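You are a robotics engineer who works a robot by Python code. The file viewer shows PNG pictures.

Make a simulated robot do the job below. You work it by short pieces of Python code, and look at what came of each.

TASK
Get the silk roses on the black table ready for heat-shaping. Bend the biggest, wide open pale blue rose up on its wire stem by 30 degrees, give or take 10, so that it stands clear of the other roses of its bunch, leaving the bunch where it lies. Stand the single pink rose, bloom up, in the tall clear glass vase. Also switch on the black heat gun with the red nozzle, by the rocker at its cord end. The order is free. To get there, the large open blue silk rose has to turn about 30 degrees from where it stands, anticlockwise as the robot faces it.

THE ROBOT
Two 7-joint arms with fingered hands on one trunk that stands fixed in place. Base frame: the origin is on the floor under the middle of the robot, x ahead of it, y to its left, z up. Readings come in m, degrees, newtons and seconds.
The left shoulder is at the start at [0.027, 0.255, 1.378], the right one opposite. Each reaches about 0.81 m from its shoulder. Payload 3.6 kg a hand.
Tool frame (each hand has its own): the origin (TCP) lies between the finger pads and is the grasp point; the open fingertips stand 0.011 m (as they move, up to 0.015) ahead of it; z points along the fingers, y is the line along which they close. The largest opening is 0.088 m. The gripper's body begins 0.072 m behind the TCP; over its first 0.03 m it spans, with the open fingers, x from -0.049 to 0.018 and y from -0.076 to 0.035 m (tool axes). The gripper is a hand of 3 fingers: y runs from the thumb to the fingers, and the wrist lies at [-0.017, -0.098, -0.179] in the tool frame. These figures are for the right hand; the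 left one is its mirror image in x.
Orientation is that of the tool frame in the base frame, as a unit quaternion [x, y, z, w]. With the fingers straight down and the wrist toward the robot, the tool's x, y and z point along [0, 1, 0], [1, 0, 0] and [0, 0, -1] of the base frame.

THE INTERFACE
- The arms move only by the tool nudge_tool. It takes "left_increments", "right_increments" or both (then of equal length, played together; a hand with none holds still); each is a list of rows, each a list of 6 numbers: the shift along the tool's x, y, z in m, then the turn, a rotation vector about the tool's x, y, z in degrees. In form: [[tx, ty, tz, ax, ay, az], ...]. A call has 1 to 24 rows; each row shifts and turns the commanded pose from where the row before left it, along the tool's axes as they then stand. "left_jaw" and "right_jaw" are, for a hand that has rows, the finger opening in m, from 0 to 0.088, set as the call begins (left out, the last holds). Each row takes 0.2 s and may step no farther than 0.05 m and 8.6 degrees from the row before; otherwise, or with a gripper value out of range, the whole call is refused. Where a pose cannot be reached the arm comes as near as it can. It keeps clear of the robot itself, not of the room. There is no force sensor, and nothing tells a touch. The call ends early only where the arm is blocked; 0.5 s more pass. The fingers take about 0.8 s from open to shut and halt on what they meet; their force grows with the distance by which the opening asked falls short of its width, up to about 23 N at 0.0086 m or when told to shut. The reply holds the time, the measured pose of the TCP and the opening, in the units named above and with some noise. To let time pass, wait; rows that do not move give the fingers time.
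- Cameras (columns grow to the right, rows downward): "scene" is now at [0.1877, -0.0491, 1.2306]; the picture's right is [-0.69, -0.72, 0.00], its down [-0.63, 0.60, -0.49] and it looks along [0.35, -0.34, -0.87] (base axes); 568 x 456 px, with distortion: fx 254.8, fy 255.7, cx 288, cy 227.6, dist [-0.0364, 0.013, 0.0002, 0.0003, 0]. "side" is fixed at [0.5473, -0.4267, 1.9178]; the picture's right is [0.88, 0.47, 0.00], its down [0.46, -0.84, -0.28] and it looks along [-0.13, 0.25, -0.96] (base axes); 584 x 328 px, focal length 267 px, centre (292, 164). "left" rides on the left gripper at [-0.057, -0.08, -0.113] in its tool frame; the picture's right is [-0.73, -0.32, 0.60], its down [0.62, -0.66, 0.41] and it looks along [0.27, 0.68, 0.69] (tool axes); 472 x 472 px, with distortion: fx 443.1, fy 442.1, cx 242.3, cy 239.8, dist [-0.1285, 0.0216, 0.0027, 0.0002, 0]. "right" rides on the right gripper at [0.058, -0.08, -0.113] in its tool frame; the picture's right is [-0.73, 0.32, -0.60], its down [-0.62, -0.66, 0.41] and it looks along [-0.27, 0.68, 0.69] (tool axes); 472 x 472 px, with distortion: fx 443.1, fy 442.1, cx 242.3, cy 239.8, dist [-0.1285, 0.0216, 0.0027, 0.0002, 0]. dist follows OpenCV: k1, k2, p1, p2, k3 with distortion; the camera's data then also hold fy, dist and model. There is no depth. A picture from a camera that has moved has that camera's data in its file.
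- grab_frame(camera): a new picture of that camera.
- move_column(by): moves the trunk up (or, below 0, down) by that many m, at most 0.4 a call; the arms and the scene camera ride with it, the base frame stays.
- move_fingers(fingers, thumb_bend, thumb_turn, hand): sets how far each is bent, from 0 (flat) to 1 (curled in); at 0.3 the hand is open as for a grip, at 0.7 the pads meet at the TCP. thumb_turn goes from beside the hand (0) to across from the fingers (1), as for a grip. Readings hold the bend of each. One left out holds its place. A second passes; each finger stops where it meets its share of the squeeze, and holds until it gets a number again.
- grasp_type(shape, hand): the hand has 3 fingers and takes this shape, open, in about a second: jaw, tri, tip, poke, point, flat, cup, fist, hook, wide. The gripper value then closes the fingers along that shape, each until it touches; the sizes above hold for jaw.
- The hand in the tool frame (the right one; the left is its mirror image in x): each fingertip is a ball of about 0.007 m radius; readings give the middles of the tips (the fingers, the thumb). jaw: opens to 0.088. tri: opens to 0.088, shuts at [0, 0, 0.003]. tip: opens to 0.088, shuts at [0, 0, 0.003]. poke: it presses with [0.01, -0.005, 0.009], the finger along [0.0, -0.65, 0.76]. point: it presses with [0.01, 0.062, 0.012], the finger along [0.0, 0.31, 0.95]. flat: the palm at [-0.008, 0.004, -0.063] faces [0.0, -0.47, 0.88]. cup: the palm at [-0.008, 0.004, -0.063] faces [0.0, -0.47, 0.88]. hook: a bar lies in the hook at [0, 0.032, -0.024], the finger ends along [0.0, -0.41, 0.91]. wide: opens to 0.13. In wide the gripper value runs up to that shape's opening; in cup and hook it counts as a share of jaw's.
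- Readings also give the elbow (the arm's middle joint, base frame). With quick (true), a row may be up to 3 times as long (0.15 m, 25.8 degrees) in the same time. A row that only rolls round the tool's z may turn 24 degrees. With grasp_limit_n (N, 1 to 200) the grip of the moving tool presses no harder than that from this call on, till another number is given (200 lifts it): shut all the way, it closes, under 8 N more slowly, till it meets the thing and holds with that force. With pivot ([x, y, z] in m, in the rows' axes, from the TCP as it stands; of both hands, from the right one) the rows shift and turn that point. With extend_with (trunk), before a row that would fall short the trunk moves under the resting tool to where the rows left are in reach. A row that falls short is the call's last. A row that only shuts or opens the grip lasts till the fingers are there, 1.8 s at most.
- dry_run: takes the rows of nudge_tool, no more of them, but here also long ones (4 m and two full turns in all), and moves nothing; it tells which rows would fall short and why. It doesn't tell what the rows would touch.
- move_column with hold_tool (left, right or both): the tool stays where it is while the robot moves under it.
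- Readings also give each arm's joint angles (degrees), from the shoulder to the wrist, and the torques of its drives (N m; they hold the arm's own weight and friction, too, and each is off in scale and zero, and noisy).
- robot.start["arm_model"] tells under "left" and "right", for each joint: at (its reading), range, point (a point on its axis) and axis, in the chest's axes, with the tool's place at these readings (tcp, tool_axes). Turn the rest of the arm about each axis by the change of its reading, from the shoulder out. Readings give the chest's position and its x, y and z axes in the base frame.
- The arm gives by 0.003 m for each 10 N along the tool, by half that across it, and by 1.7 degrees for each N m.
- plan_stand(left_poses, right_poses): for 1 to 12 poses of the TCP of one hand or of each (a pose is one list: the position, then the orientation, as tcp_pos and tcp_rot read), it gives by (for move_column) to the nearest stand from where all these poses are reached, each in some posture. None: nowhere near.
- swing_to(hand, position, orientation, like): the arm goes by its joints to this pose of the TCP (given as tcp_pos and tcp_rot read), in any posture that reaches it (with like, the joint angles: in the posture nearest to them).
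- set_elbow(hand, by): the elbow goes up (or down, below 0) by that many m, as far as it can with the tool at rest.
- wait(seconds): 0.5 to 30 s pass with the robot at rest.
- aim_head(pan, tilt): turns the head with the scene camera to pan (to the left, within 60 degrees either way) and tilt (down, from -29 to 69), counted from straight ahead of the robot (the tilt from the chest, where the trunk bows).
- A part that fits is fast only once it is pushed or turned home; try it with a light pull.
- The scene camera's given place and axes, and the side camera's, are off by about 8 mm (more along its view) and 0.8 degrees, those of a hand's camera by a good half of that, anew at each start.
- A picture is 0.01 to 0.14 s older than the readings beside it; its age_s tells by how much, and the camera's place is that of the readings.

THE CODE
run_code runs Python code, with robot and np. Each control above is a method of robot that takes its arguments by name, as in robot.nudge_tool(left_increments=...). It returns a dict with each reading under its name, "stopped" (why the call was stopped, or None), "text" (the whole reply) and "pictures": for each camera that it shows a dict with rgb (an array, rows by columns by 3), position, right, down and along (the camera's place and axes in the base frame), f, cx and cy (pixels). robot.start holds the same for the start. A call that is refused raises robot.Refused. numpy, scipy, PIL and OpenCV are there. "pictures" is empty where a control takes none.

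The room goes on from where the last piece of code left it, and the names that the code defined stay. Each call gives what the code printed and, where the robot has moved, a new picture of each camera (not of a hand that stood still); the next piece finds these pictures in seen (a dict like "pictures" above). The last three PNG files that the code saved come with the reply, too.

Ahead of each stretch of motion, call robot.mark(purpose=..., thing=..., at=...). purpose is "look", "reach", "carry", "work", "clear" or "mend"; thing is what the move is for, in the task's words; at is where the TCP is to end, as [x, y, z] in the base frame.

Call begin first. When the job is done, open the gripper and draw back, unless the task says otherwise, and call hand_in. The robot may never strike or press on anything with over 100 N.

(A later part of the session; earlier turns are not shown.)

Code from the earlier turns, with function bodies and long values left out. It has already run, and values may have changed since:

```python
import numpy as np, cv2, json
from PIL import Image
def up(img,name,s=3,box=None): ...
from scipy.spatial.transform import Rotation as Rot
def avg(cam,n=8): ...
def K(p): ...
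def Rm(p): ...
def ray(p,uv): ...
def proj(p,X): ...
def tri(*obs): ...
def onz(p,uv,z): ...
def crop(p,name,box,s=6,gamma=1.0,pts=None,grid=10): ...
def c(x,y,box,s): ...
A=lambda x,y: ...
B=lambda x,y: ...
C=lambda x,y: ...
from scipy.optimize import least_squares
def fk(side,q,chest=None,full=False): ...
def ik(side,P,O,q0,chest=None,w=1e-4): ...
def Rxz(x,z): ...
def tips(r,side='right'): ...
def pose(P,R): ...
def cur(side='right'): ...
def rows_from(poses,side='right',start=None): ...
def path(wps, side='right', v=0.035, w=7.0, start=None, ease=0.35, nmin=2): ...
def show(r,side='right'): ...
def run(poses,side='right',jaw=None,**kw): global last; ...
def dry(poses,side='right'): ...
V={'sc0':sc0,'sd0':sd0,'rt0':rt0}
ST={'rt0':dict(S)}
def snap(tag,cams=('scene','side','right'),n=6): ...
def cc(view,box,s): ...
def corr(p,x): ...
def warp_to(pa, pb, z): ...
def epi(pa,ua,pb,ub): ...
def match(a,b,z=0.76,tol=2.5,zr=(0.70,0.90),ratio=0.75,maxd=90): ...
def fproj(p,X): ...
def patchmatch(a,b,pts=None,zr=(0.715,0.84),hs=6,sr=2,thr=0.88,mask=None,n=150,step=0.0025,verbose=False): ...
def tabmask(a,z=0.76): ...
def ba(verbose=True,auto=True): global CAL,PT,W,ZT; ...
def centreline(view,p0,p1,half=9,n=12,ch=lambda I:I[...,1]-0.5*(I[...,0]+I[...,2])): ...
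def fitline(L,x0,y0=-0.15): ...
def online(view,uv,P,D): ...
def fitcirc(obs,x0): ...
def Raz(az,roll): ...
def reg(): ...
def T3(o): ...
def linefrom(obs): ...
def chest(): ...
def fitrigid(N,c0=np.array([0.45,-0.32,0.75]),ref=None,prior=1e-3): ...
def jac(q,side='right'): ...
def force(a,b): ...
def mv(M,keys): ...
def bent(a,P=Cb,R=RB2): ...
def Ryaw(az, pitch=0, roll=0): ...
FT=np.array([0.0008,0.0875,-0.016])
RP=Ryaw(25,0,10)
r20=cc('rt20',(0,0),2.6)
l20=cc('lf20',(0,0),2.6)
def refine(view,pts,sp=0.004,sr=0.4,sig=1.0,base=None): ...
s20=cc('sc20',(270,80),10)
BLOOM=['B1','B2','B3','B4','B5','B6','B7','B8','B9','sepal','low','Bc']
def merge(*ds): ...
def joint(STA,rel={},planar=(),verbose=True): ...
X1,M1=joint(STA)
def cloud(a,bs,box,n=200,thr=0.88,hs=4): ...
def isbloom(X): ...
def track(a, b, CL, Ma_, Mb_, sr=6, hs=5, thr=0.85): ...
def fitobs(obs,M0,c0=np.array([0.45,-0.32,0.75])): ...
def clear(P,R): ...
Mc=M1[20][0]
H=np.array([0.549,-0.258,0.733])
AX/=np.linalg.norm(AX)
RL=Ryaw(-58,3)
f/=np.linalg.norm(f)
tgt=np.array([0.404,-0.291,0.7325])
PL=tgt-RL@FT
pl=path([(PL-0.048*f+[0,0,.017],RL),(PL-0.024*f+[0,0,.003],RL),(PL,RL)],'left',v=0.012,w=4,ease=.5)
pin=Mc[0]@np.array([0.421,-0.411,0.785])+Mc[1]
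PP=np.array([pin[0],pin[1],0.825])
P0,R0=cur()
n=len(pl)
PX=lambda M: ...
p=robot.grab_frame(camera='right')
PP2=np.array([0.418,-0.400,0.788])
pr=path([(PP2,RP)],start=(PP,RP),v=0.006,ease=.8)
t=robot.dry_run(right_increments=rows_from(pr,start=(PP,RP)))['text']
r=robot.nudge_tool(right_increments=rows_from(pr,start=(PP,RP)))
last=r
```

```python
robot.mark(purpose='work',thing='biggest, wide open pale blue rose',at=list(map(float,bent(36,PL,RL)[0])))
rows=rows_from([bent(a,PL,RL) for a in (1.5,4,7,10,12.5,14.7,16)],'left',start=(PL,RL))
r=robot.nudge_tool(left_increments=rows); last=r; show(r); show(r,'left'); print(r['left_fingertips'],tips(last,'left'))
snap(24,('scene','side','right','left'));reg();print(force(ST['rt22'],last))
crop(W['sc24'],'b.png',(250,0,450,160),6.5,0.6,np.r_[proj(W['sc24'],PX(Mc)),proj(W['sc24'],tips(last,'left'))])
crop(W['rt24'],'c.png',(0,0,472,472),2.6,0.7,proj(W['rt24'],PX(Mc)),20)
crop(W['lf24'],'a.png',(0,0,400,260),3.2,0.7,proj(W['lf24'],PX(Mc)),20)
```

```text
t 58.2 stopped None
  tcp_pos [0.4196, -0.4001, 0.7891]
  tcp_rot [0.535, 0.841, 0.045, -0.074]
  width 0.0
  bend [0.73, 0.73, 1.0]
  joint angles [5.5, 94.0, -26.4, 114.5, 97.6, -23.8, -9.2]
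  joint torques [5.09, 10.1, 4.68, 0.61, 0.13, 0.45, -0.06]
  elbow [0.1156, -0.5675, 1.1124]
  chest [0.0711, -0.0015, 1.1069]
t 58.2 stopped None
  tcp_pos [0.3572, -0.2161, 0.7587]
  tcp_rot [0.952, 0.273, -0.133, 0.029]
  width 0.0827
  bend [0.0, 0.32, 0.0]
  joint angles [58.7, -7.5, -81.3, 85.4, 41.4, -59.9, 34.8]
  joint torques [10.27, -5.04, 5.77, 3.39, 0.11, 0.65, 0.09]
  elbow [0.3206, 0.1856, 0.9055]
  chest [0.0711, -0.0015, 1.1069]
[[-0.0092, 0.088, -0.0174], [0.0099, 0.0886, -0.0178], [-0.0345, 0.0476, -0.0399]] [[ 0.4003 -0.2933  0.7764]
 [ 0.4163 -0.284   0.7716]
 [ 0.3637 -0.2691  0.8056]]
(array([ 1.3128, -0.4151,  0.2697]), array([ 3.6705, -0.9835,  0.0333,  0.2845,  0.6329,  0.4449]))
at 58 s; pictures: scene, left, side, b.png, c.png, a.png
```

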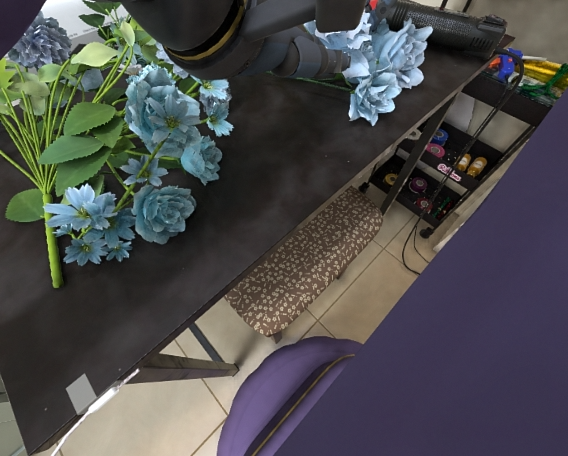

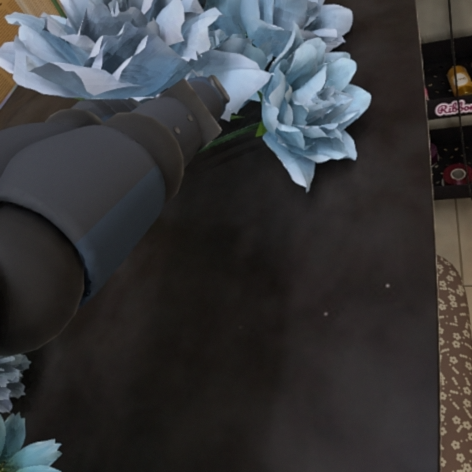

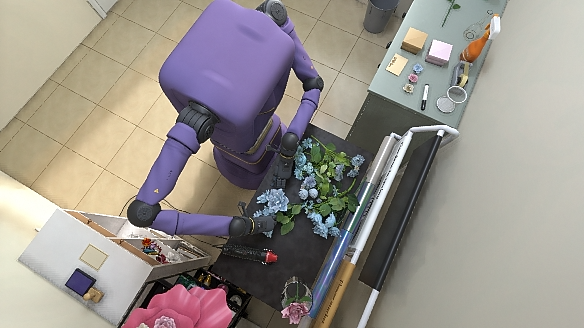

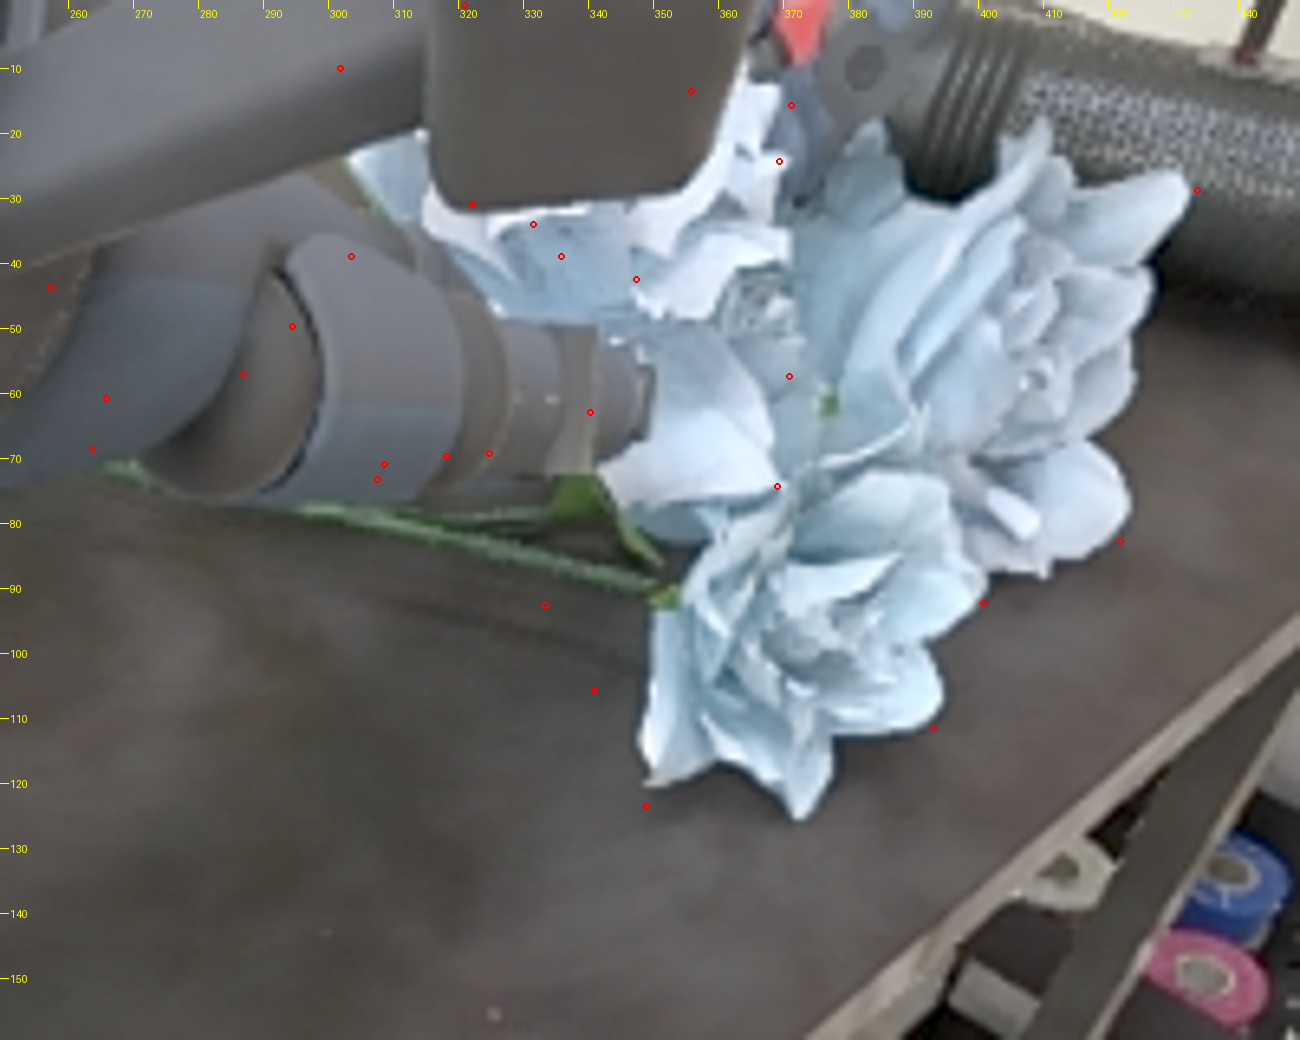

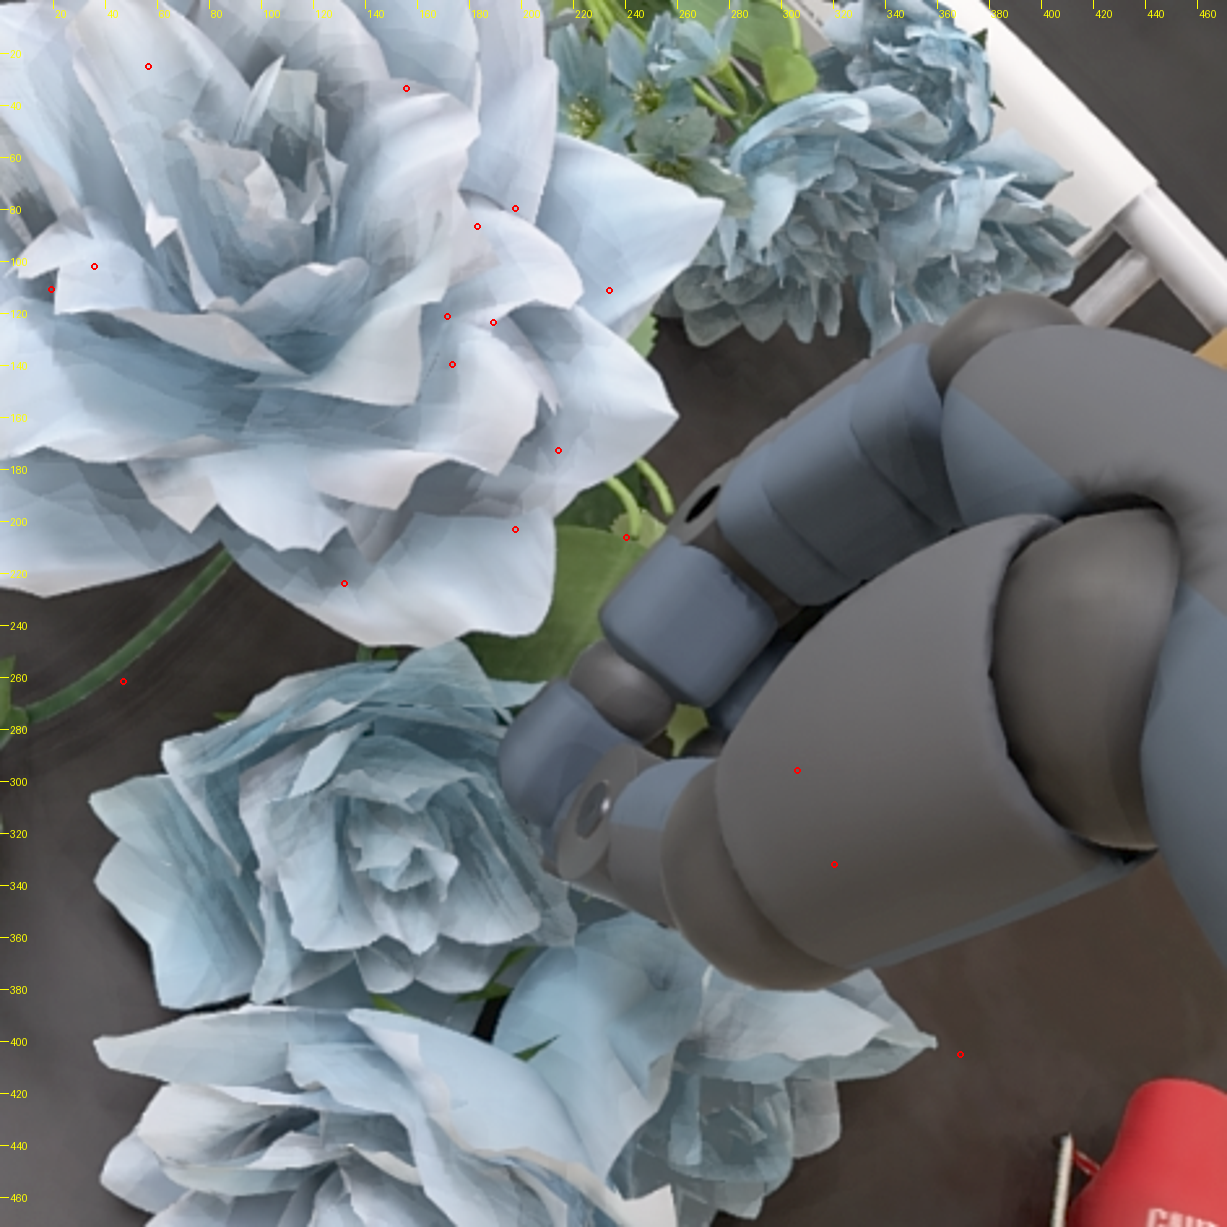

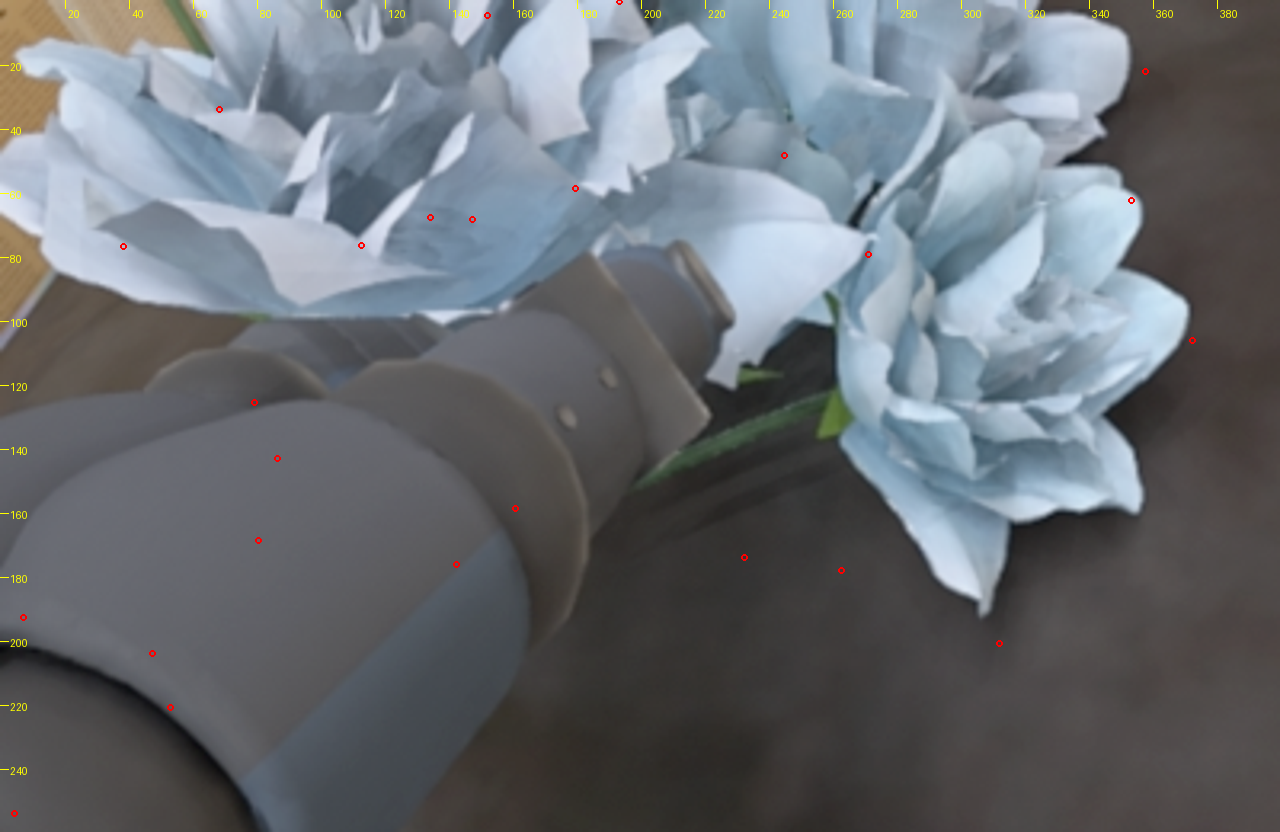

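```python
r22=cc('rt22',(0,0),2.6); r23=cc('rt23',(0,0),2.6); r24=cc('rt24',(0,0),2.6)
s22=cc('sc22',(250,0),6.5); s23=cc('sc23',(250,0),6.5); s24=cc('sc24',(250,0),6.5); l21=cc('lf21',(0,0),2.6); l22=cc('lf22',(60,0),3.6); l24=cc('lf24',(0,0),3.2)
crop(W['lf21'],'a.png',(40,0,330,150),4.5,0.8,proj(W['lf21'],[Mc[0]@X1[k]+Mc[1] for k in BLOOM]),20)
crop(W['lf22'],'b.png',(0,0,330,150),4,0.8,proj(W['lf22'],[Mc[0]@X1[k]+Mc[1] for k in BLOOM]),20)
BB={'B2':[r20(403,578),r22(512,462),r23(613,308),l20(509,450),l21(190,186)],'B3':[r20(315,775),r22(419,688),r23(524,553),s22(697,95)],'B4':[r20(180,848),r22(262,762),r23(333,630),s22(780,150)],
'B9b':[r20(103,868),r22(165,790),r23(213,660),s22(790,372)],'I1':[r20(133,790),r22(205,698),r23(267,557)],'I3':[r20(243,782),r22(330,692),r23(412,555)],'O1':[r20(228,918),r22(318,850),r23(385,758)],'P8':[r22(55,793),r23(83,668)],'bud':[r22(103,455),r23(155,255)],
'low':[s22(597,683),l20(872,592),s20(487,910),l21(610,322)],'B8':[s22(780,478),s20(680,722)]}
Y={}
for k,o in BB.items(): Y[k],e=T3(o); print(k,Y[k],e, Mc[0]@X1[k]+Mc[1] if k in X1 else '')
N24={'B2':[r24(724,202)],'B3':[r24(679,415)],'B4':[r24(500,473),s24(778,88)],'B9b':[r24(322,545),s24(790,160)],'I1':[r24(418,403)],'I3':[r24(556,410)],'O1':[r24(535,635)],'P8':[r24(195,532)],'bud':[r24(283,57)],'low':[s24(600,470),l24(735,388)],'B8':[s24(790,230)]}
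def screw(M):
    rv=Rot.from_matrix(M[0]).as_rotvec(); a=rv/np.linalg.norm(rv); p=np.linalg.lstsq(np.eye(3)-M[0],M[1]-a*(a@M[1]),rcond=1e-6)[0]; p=p+a*(a@(H-p))
    print('angle',np.degrees(np.linalg.norm(rv)).round(1),'axis',a,'point',p,'slide',a@M[1])
M24=fitrigid(N24,ref=Y,c0=np.array([.41,-.32,.79])); screw(M24)
```

```text
B2 [ 0.4557 -0.3415  0.8137] [1.3, 5.1, 0.7, 0.6, 2.9] [ 0.455  -0.3407  0.8156]
B3 [ 0.42   -0.3664  0.8042] [4.3, 5.0, 3.5, 0.1] [ 0.4204 -0.3651  0.806 ]
B4 [ 0.3949 -0.3638  0.8011] [1.3, 7.9, 4.2, 3.7] [ 0.3969 -0.3614  0.803 ]
B9b [ 0.3868 -0.3547  0.7771] [5.5, 2.5, 11.0, 5.2] 
I1 [ 0.3953 -0.3496  0.794 ] [2.9, 4.7, 2.5] 
I3 [ 0.4115 -0.3583  0.7964] [2.8, 4.7, 2.2] 
O1 [ 0.4034 -0.3747  0.7754] [3.1, 2.7, 1.5] 
P8 [ 0.367  -0.3558  0.7999] [0.8, 1.0] 
bud [ 0.3869 -0.327   0.8259] [1.7, 2.1] 
low [ 0.3703 -0.2949  0.7456] [0.4, 0.1, 0.1, 0.6] [ 0.3729 -0.2988  0.7414]
B8 [ 0.3598 -0.3237  0.7759] [0.3, 0.2] [ 0.3635 -0.3302  0.7715]
t [ 0.0063 -0.0021  0.0297] rot [4.7353 1.0791 5.0517] |rot| 7.0 sd [0.0009 0.0005 0.0009] [0.8 1.4 0.7] 
 res [  4.1 -12.3  -1.5  -1.5   2.4   1.6   6.3 -32.5  -0.1   2.7  -4.3   0.4  -3.8   2.7  -0.6   1.6  -5.5  -0.3  13.6  -1.5  11.   -3.2   5.9   7.
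  -0.5   0.6   7.3   9.2]
angle 7.0 axis [0.6757 0.154  0.7209] point [ 0.4963 -0.4404  0.8214] slide 0.025319413422787294
at 58 s; pictures: a.png, b.png
```

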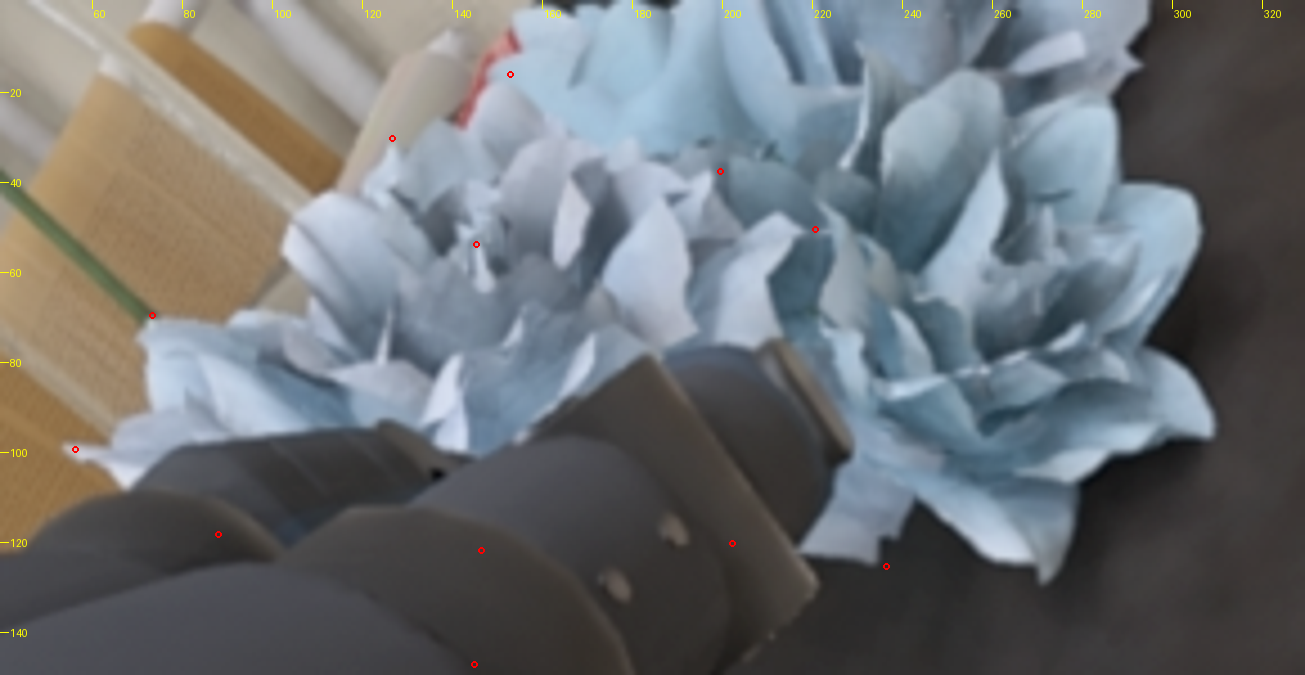

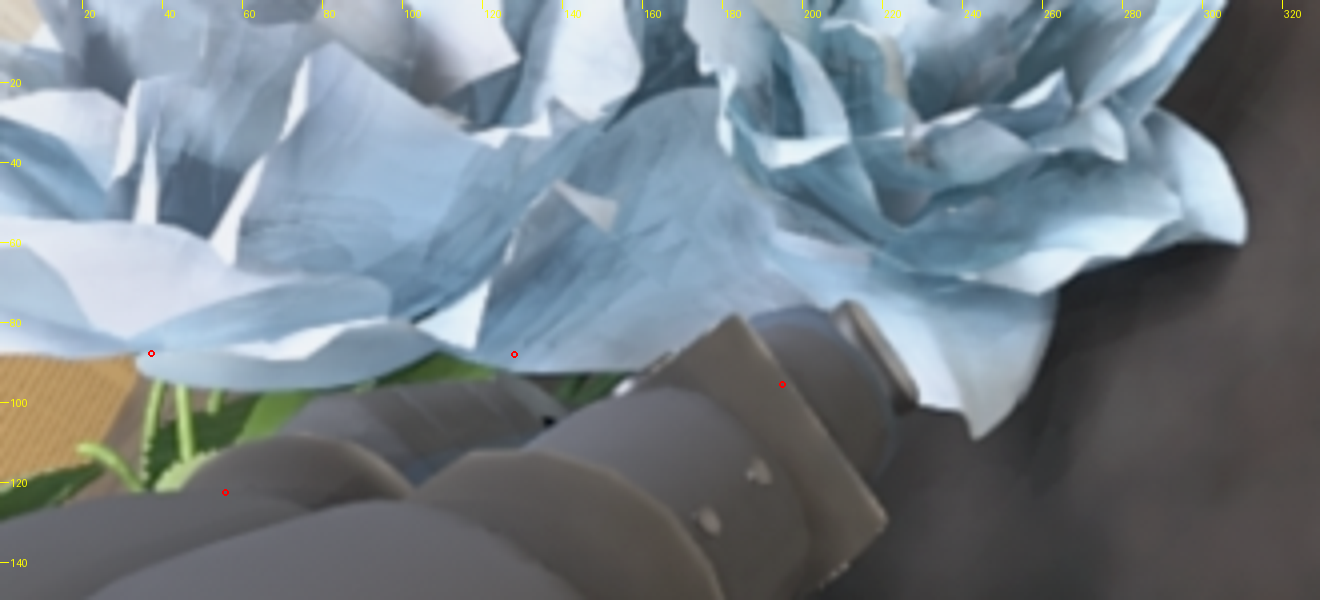

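```python
crop(W['rt23'],'a.png',(0,0,290,310),4,1.2,None,20)
crop(W['rt24'],'b.png',(0,0,290,310),4,1.2,None,20)
crop(W['sd23'],'c1.png',(250,178,305,222),12,0.9); crop(W['sd24'],'c2.png',(250,178,305,222),12,0.9)
im=Image.new('RGB',(1320,528)); im.paste(Image.open('c1.png'),(0,0)); im.paste(Image.open('c2.png'),(660,0)); im.save('c.png')
```

```text
at 58 s; pictures: c1.png, c2.png, c.png
```

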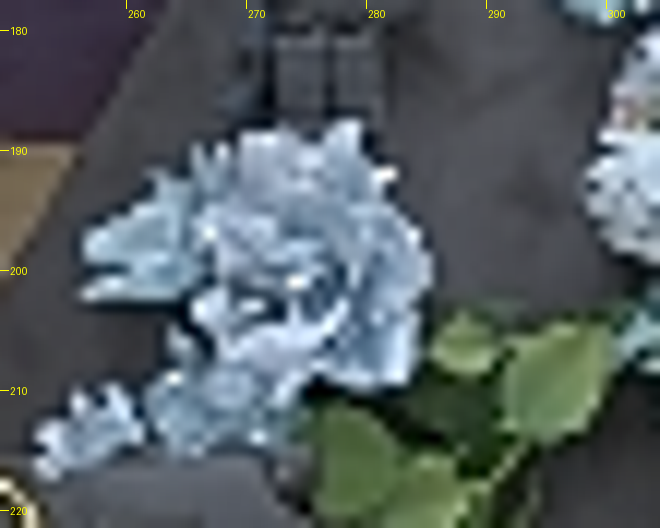

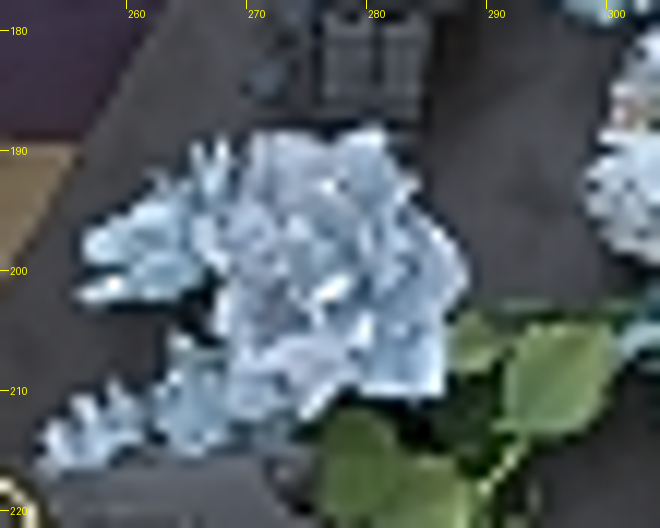

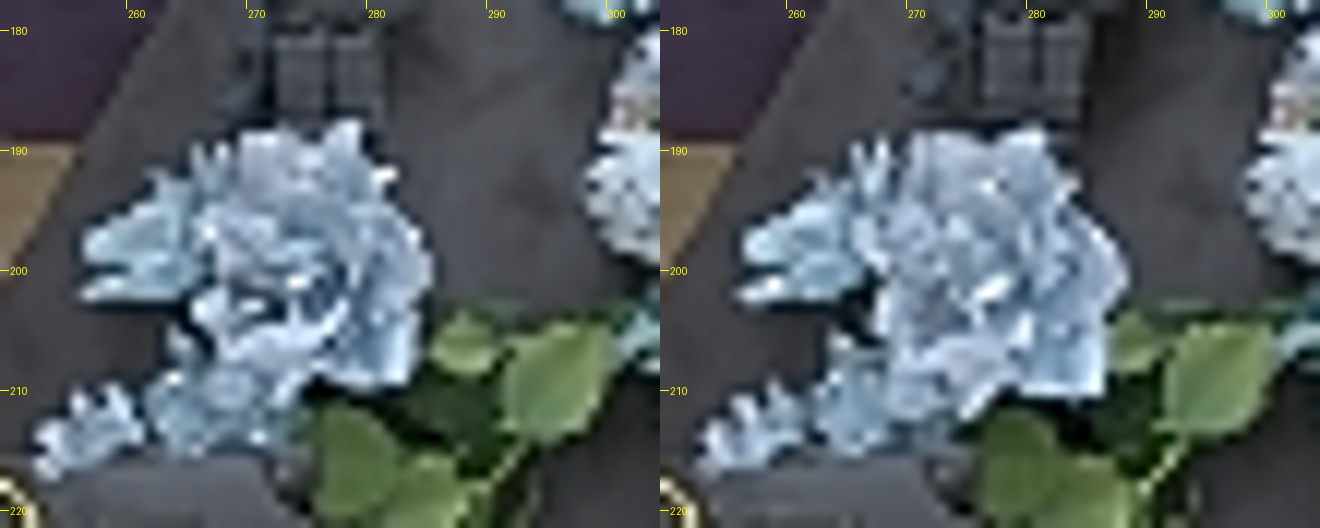

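View /workdir/runs/start0/a.png

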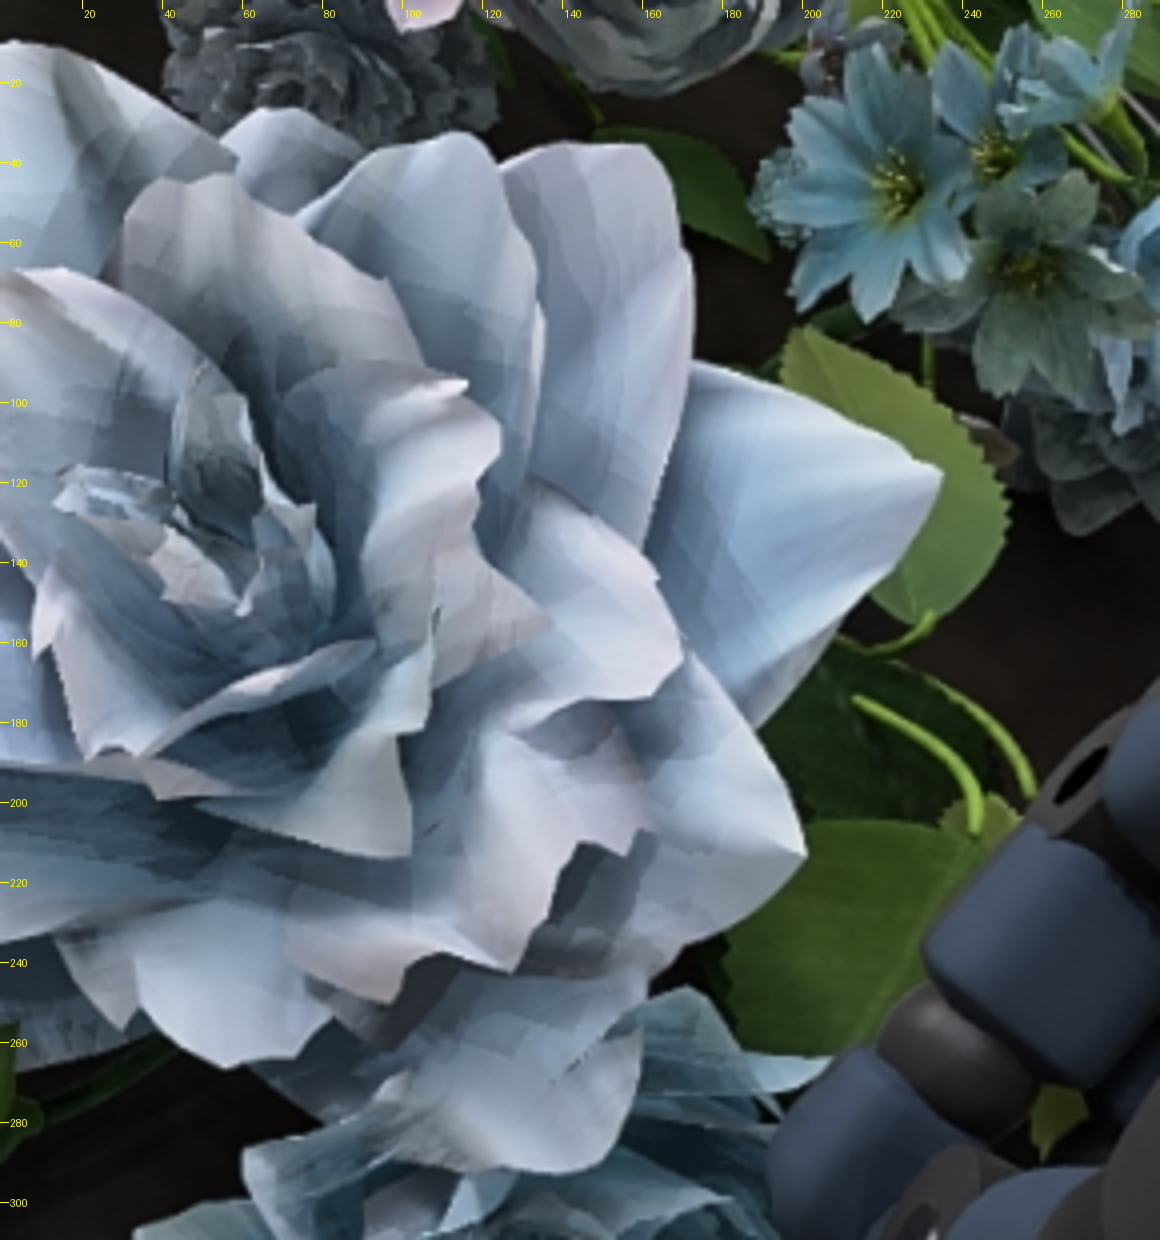

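View /workdir/runs/start0/b.png

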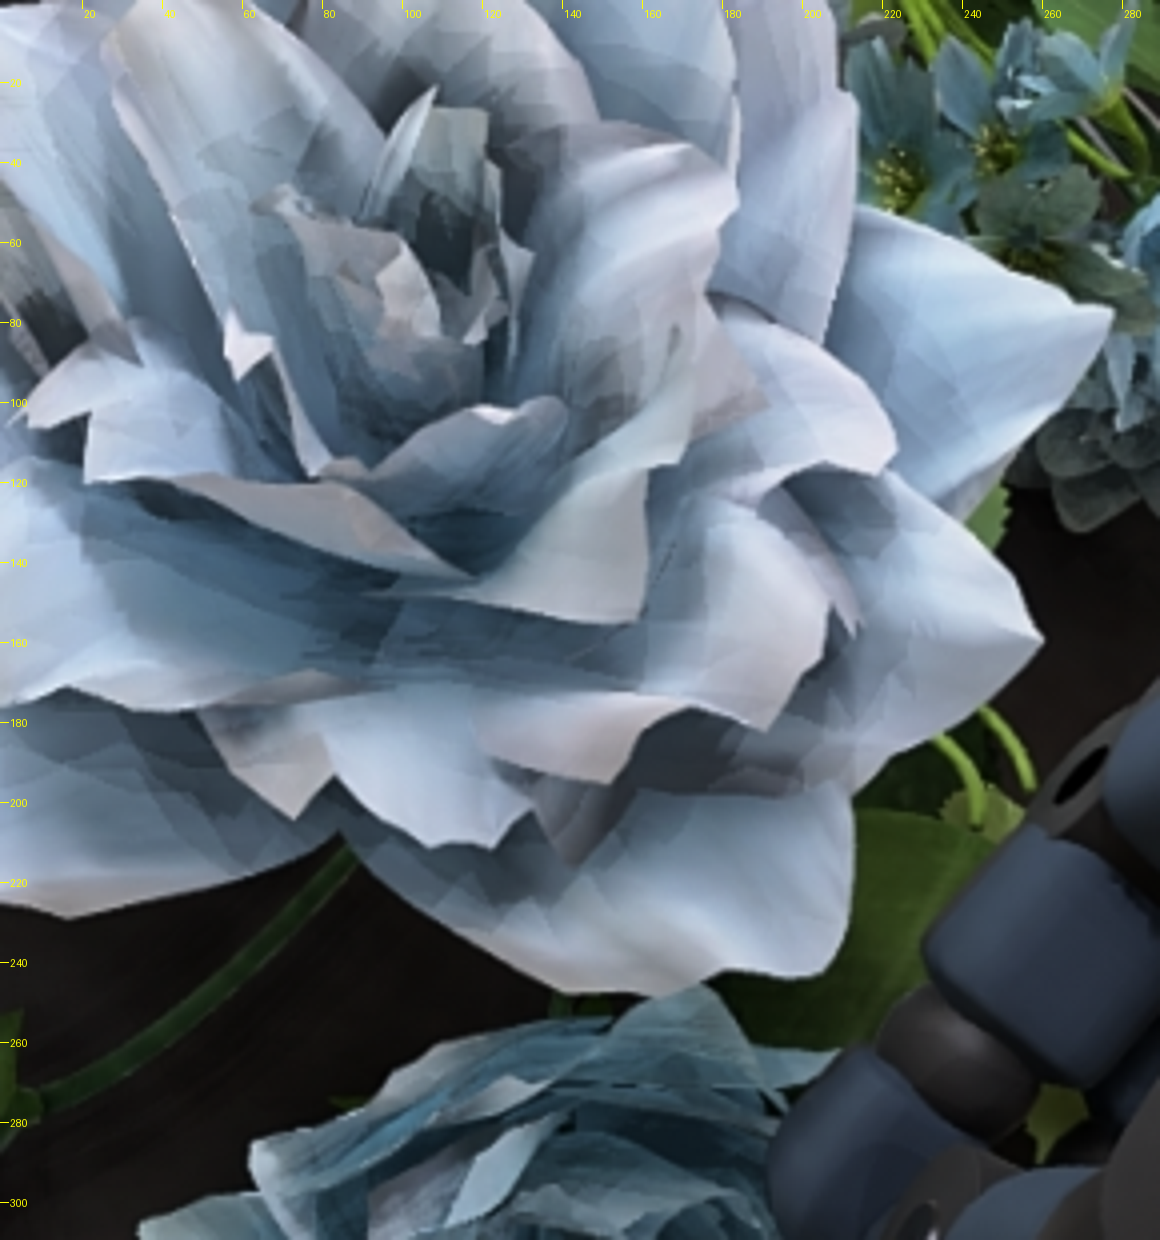

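```python
W['rt24']={**W['rt23'],'rgb':V['rt24']['rgb']}
a23=cc('rt23',(0,0),4);a24=cc('rt24',(0,0),4);d23=cc('sd23',(250,178),12);d24=cc('sd24',(250,178),12)
pairs={'B2':((943,478),(1113,310)),'B3':((807,855),(1044,640)),'B4':((512,972),(766,731)),'I3':((626,856),(852,636)),'I1':((411,857),(640,622)),'I5':((389,1003),(610,783)),'B9b':((298,1057),(495,847)),'B9a':((225,1068),(428,847)),'P8':((124,1031),(296,820)),'B9c':((333,1018),(531,806)),'I6':((552,625),(769,405)),'I7':((467,383),(692,146)),'I8':((422,730),(678,463)),'I9':((315,505),(531,251)),'bud1':((207,357),(437,86)),'bud2':((245,397),(487,110)),'I10':((243,615),(472,344)),'I11':((35,660),(237,381)),'I12':((87,760),(310,477)),'I13':((652,695),(882,474))}
BS={23:{k:[a23(*v[0])] for k,v in pairs.items()},24:{k:[a24(*v[1])] for k,v in pairs.items()}}
BS[22]={'B2':[r20(403,578),r22(512,462),l20(509,450),l21(190,186)],'B3':[r20(315,775),r22(419,688),s22(697,95)],'B4':[r20(180,848),r22(262,762),s22(780,150)],'I1':[r20(133,790),r22(205,698)],'I3':[r20(243,782),r22(330,692)],'P8':[r22(55,793)],'bud1':[r22(103,455)],'I6':[r20(197,678),r22(283,568)],'I5':[r20(132,857),r22(198,777)],'B9a':[r20(52,888),r22(105,815)],
 'low':[s22(597,683),l20(872,592),s20(487,910),l21(610,322)],'B1':[l20(503,537),l21(140,256)],'B5':[s22(548,588),l20(825,605)],'B8':[s22(780,478),s20(680,722)]}
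BS[23]=merge(BS[23],{'B2':[d23(407,382)],'B1':[d23(431,265)],'B3':[d23(275,402)],'low':[s23(595,672)],'B8':[s23(778,465)],'B4':[s23(775,145)],'B3':[s23(695,92)],'B5':[s23(545,573)]})
BS[24]=merge(BS[24],{'B2':[d24(441,392)],'B1':[d24(467,272)],'B3':[d24(305,418)],'B8':[s24(790,230)],'B4':[s24(778,88)]})
PRI={k:Mc[0]@X1[k]+Mc[1] for k in ('B1','B2','B3','B4','B5','low','B8')}
def bloomBA(BS,hinge=False,guess={24:12},verbose=True):
    keys=sorted({k for N in BS.values() for k in N}); views=sorted({v for N in BS.values() for o in N.values() for v,_ in o}); sts=[s for s in BS if s!=23]; c0=np.array([.41,-.32,.79])
    X0=np.array([PRI[k] if k in PRI else onz(W[BS[23][k][0][0]],BS[23][k][0][1],0.80) for k in keys]); nk=len(keys)
    base={v:(W[v]['position'],Rm(W[v])) for v in views}; hv=[v for v in views if v[:2] in('rt','lf') and v not in FIX]
    def un(x):
        X=dict(zip(keys,x[:3*nk].reshape(-1,3))); y=x[3*nk:3*nk+6*len(sts)].reshape(-1,6); pv=x[3*nk+6*len(sts):].reshape(-1,6)
        M={23:(np.eye(3),np.zeros(3))}
        for s,v in zip(sts,y): R=Rot.from_rotvec(v[3:]).as_matrix(); M[s]=(R,c0+v[:3]-R@c0)
        w={v:{**W[v],'R':base[v][1]} for v in views}
        for v,q in zip(hv,pv): w[v]['position']=base[v][0]+q[:3]; w[v]['R']=base[v][1]@Rot.from_rotvec(q[3:]).as_matrix()
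        return X,M,y,pv,w
    def f(x,det=False):
        X,M,y,pv,w=un(x);e=[];lab=[]
        for s,N in BS.items():
            for k,o in N.items():
                for v,uv in o: e.append((fproj(w[v],M[s][0]@X[k]+M[s][1])-uv)/{'rt':1.0,'lf':2,'sc':.8,'sd':.5}[v[:2]]);lab.append((s,k,v))
        if det: return [(l,np.round(q,1)) for l,q in zip(lab,e) if np.linalg.norm(q)>2.5]
        e+=[(X[k]-X0[i])/(0.003 if k in PRI else 0.03) for i,k in enumerate(keys)]+[(pv/np.r_[[.001]*3,[np.radians(.2)]*3]).ravel()]
        for s,v in zip(sts,y):
            if s==22: e.append(v/np.r_[[.001]*3,[.015]*3])
            elif hinge: e.append([v[:3]@v[3:]/(np.linalg.norm(v[3:])+1e-9)/0.001])
        return np.concatenate(e)
    y0=[]
    for s in sts:
        g=guess.get(s,0); Q=Rot.from_rotvec(AX*np.radians(g)); y0+=[*(Q.apply(c0-H)+H-c0),*Q.as_rotvec()]
    sol=least_squares(f,np.r_[X0.ravel(),y0,np.zeros(6*len(hv))],x_scale=.01,loss='soft_l1',max_nfev=50); X,M,y,pv,w=un(sol.x)
    sd=np.sqrt(np.diag(np.linalg.inv(sol.jac.T@sol.jac)))[3*nk:3*nk+6*len(sts)].reshape(-1,6)
    print('cost',sol.cost)
    for i,s in enumerate(sts):
        print(s,y[i,:3],np.degrees(y[i,3:]).round(1),'sd',np.degrees(sd[i,3:]).round(1))
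        if s!=22: screw(M[s])
    if verbose: print(f(sol.x,True))
    return X,M
FIX=['rt23','rt24']
YX,YM=bloomBA(BS); YX,YM=bloomBA(BS,True)
```

```text
cost 79.70392569240235
24 [ 0.01   -0.0006  0.024 ] [-0.3  7.4  2.2] sd [1.  0.8 0.6]
angle 7.7 axis [-0.0381  0.9567  0.2885] point [ 0.5852 -0.259   0.7411] slide 0.005990804808312407
22 [-0.0005  0.0004 -0.001 ] [-0.8 -0.4  0. ] sd [0.8 0.6 0.4]
[((23, 'B4', 'sc23'), array([1.3, 9.1])), ((24, 'B4', 'sc24'), array([ -2.3, -18.2])), ((24, 'B8', 'sc24'), array([0.7, 4.5])), ((22, 'B3', 'rt20'), array([1.4, 2.3])), ((22, 'B4', 'sc22'), array([0.6, 9.1])), ((22, 'bud1', 'rt22'), array([-4.8, -7.1]))]
cost 81.39168085894016
24 [ 0.0101 -0.001   0.0232] [-1.9  7.2  1.3] sd [0.6 0.8 0.3]
angle 7.6 axis [-0.2484  0.9524  0.177 ] point [ 0.5795 -0.2501  0.7335] slide 0.0006466827463521261
22 [-0.0004  0.0004 -0.001 ] [-0.9 -0.4 -0.1] sd [0.8 0.6 0.4]
[((23, 'B4', 'sc23'), array([1.4, 9. ])), ((24, 'B4', 'sc24'), array([ -1.6, -18.8])), ((24, 'B8', 'sc24'), array([0.5, 5.4])), ((22, 'B3', 'rt20'), array([1.5, 2.3])), ((22, 'B4', 'sc22'), array([0.7, 8.9])), ((22, 'bud1', 'rt22'), array([-4.8, -6.7]))]
at 58 s; pictures: none, as the robot has not moved
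```

```python
H2=np.array([0.578,-0.251,0.734]); AX2=np.array([-0.28,0.95,0.14]); AX2/=np.linalg.norm(AX2)
def rot2(a,P,R=np.eye(3)):
    Q=Rot.from_rotvec(AX2*np.radians(a)).as_matrix(); return H2+Q@(P-H2),Q@R
O1=tri((W['rt23'],a23(600,1160)[1]),(W['rt22'],r22(318,850)[1]),(W['rt20'],r20(228,918)[1]))[0]
Oc=onz(W['rt24'],a24(850,800)[1],0.803);Od=onz(W['rt24'],a24(825,972)[1],0.803)
rimpts=[YM[24][0]@X+YM[24][1] for X in (YX['B2'],YX['B3'],YX['B4'],YX['B9b'],O1)]+[Oc,Od]; print(np.array(rimpts))
def seg(a,b,n=6): return [np.array(a)+t*(np.array(b)-np.array(a)) for t in np.linspace(0,1,n)]
rh=seg([.01,.002,.002],[.01,.034,-.024])+seg([.01,.034,-.024],[.01,.022,-.065])+seg([.01,.022,-.065],[.008,-.045,-.1])+seg([.004,-.003,0],[.008,-.03,-.06])
for lean in (10,22,32):
    R=Ryaw(25,0,lean); pts=np.array([PP2+R@q for q in rh])
    print(lean,[round(min(np.linalg.norm(pts-rot2(a,X)[0],axis=1).min() for X in rimpts)-0.01,3) for a in range(0,30,4)])
stL=bent(16,PL,RL)
angs=[0.7,2.2,4.4,7,10,13,16,18.7,21,22.4,23]
pl=[rot2(a,*stL) for a in angs]
pr=[(PP2+np.array([0.0004,-0.001,0.0008])*u,Ryaw(25,0,10+15*u)) for u in [0.15,.42,.7,.9,1,1,1,1,1,1,1]]
print(robot.dry_run(left_increments=rows_from(pl+[rot2(30,*stL)],'left',stL),right_increments=rows_from(pr+pr[-1:],start=(PP2,RP)))['text'])
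```

```text
[[ 0.4695 -0.3407  0.8313]
 [ 0.4338 -0.3674  0.8276]
 [ 0.4082 -0.3643  0.8236]
 [ 0.395  -0.3573  0.8067]
 [ 0.412  -0.3769  0.8059]
 [ 0.4297 -0.3642  0.803 ]
 [ 0.4157 -0.3768  0.803 ]]
10 [np.float64(0.006), np.float64(0.009), np.float64(0.007), np.float64(0.003), np.float64(0.007), np.float64(0.016), np.float64(0.028), np.float64(0.042)]
22 [np.float64(0.006), np.float64(0.011), np.float64(0.014), np.float64(0.013), np.float64(0.017), np.float64(0.024), np.float64(0.034), np.float64(0.045)]
32 [np.float64(0.007), np.float64(0.012), np.float64(0.018), np.float64(0.02), np.float64(0.024), np.float64(0.032), np.float64(0.041), np.float64(0.052)]
every row is in reach
left fingertips at the last pose, as now bent (base frame): [[0.447, -0.294, 0.861], [0.458, -0.284, 0.847], [0.426, -0.266, 0.9]]
right fingertips at the last pose, as now bent (base frame): [[0.415, -0.391, 0.791], [0.423, -0.408, 0.783], [0.417, -0.401, 0.788]]
at 58 s; pictures: scene, side
```

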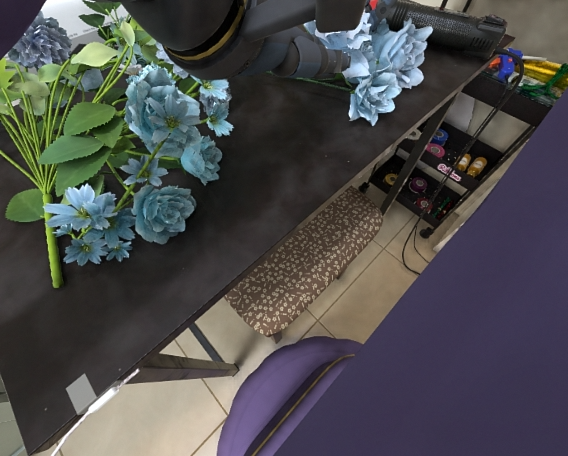

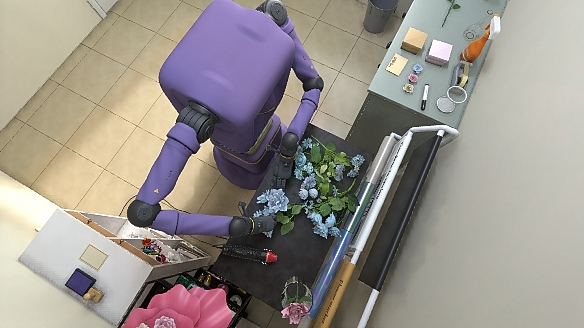

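```python
print(len(pl),len(pr))
print(stL[0],PP2)
print(cur('left')[0],cur('right')[0])
rl=rows_from(pl,'left',stL); rr=rows_from(pr,start=(PP2,RP))
print(np.round(rl,4)); print(np.round(rr,4))
print(robot.dry_run(left_increments=rl,right_increments=rr)['text'][:600])
import inspect
```

```text
11 11
[ 0.3582 -0.2178  0.7592] [ 0.418 -0.4    0.788]
[ 0.3572 -0.2161  0.7587] [ 0.4196 -0.4001  0.7891]
[[-0.0006  0.0003 -0.0024  0.1588 -0.6679 -0.1368]
 [-0.0012  0.0007 -0.0051  0.3403 -1.4312 -0.2932]
 [-0.0018  0.0011 -0.0075  0.4992 -2.099  -0.43  ]
 [-0.0021  0.0013 -0.0088  0.5899 -2.4807 -0.5082]
 [-0.0024  0.0015 -0.0102  0.6807 -2.8623 -0.5864]
 [-0.0024  0.0015 -0.0102  0.6807 -2.8623 -0.5864]
 [-0.0024  0.0015 -0.0102  0.6807 -2.8623 -0.5864]
 [-0.0021  0.0014 -0.0092  0.6126 -2.5761 -0.5277]
 [-0.0019  0.0012 -0.0078  0.5219 -2.1944 -0.4495]
 [-0.0012  0.0007 -0.0047  0.3177 -1.3357 -0.2736]
 [-0.0005  0.0003 -0.002   0.1361 -0.5725 -0.1173]]
[[-0.0001 -0.     -0.0001 -0.      2.25    0.    ]
 [-0.0002 -0.     -0.0003  0.      4.05    0.    ]
 [-0.0002 -0.     -0.0003  0.      4.2     0.    ]
 [-0.0001 -0.     -0.0002  0.      3.     -0.    ]
 [-0.0001 -0.     -0.0001 -0.      1.5     0.    ]
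 [ 0.      0.      0.      0.      0.      0.    ]
 [ 0.      0.      0.      0.      0.      0.    ]
 [ 0.      0.      0.      0.      0.      0.    ]
 [ 0.      0.      0.      0.      0.      0.    ]
 [ 0.      0.      0.      0.      0.      0.    ]
 [ 0.      0.      0.      0.      0.      0.    ]]
every row is in reach
left fingertips at the last pose, as now bent (base frame): [[0.433, -0.296, 0.843], [0.445, -0.286, 0.831], [0.408, -0.268, 0.88]]
right fingertips at the last pose, as now bent (base frame): [[0.415, -0.391, 0.791], [0.423, -0.408, 0.783], [0.417, -0.401, 0.788]]
at 58 s; pictures: scene, side
```

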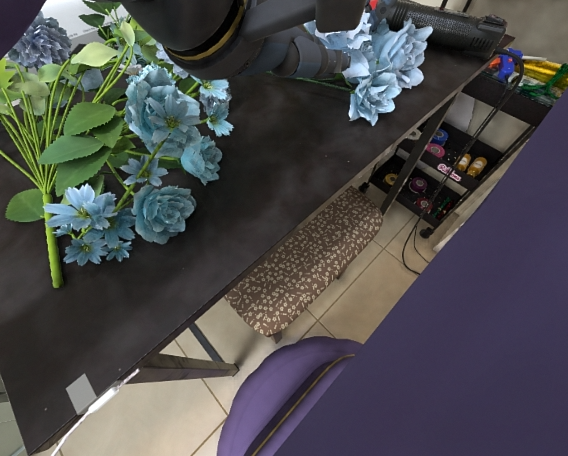

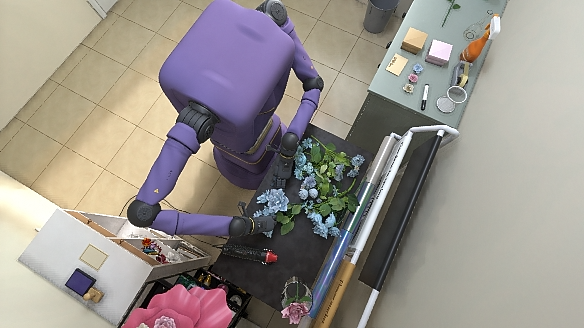

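```python
before=dict(last)
robot.mark(purpose='work',thing='biggest, wide open pale blue rose',at=[float(x) for x in pl[-1][0]])
r=robot.nudge_tool(left_increments=rl,right_increments=rr); last=r
print(r['text'][:1500])
snap(25,('scene','side','right','left')); reg()
crop(V['sd25'],'a.png',(235,160,335,260),8)
crop(V['rt25'],'b.png',(0,0,472,472),2,grid=50)
crop(V['sc25'],'c.png',(260,0,520,160),4,grid=20)
```

```text
time_s: 60.9
left_tcp_pos: [0.3785, -0.2202, 0.835]
left_tcp_rot: [0.898, 0.296, -0.323, 0.036]
left_width: 0.0827
left_shape: flat
left_bend: [0.0, 0.32, 0.0]
left_fingertips: [[-0.0106, 0.0894, -0.0185], [0.01, 0.089, -0.019], [-0.0345, 0.0476, -0.0399]]
left_joint angles: [76.0, -5.2, -84.8, 79.1, 80.4, -49.5, 36.2]
left_joint torques: [12.12, -3.59, 7.26, 1.34, 0.28, 0.65, 0.06]
left_elbow: [0.3722, 0.197, 0.982]
right_tcp_pos: [0.42, -0.3998, 0.7892]
right_tcp_rot: [0.525, 0.824, 0.115, -0.18]
right_width: 0.0
right_shape: wide
right_bend: [0.73, 0.73, 1.0]
right_fingertips: [[0.0099, 0.0019, 0.0017], [-0.0094, 0.001, 0.0026], [0.0002, -0.0019, 0.0007]]
right_joint angles: [8.3, 87.8, -26.1, 103.7, 126.0, -35.7, -31.6]
right_joint torques: [5.76, 10.59, 5.39, 0.78, 0.27, 0.13, -0.02]
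right_elbow: [0.1117, -0.5674, 1.0791]
left joints allow a turn about the tool's z of: [60.0, -70.0]
right joints allow a turn about the tool's z of: [10.0, -150.0]
trunk travel left (down, up): [-0.25, 0.508]
chest position: [0.0715, -0.0015, 1.1068]
chest axes: [[0.9842, 0.0003, -0.177], [0.0, 1.0, 0.0018], [0.177, -0.0017, 0.9842]]
head pan, tilt: [-43.7, 60.6]
at 61 s; pictures: scene, right, left, side, a.png, b.png, c.png
```

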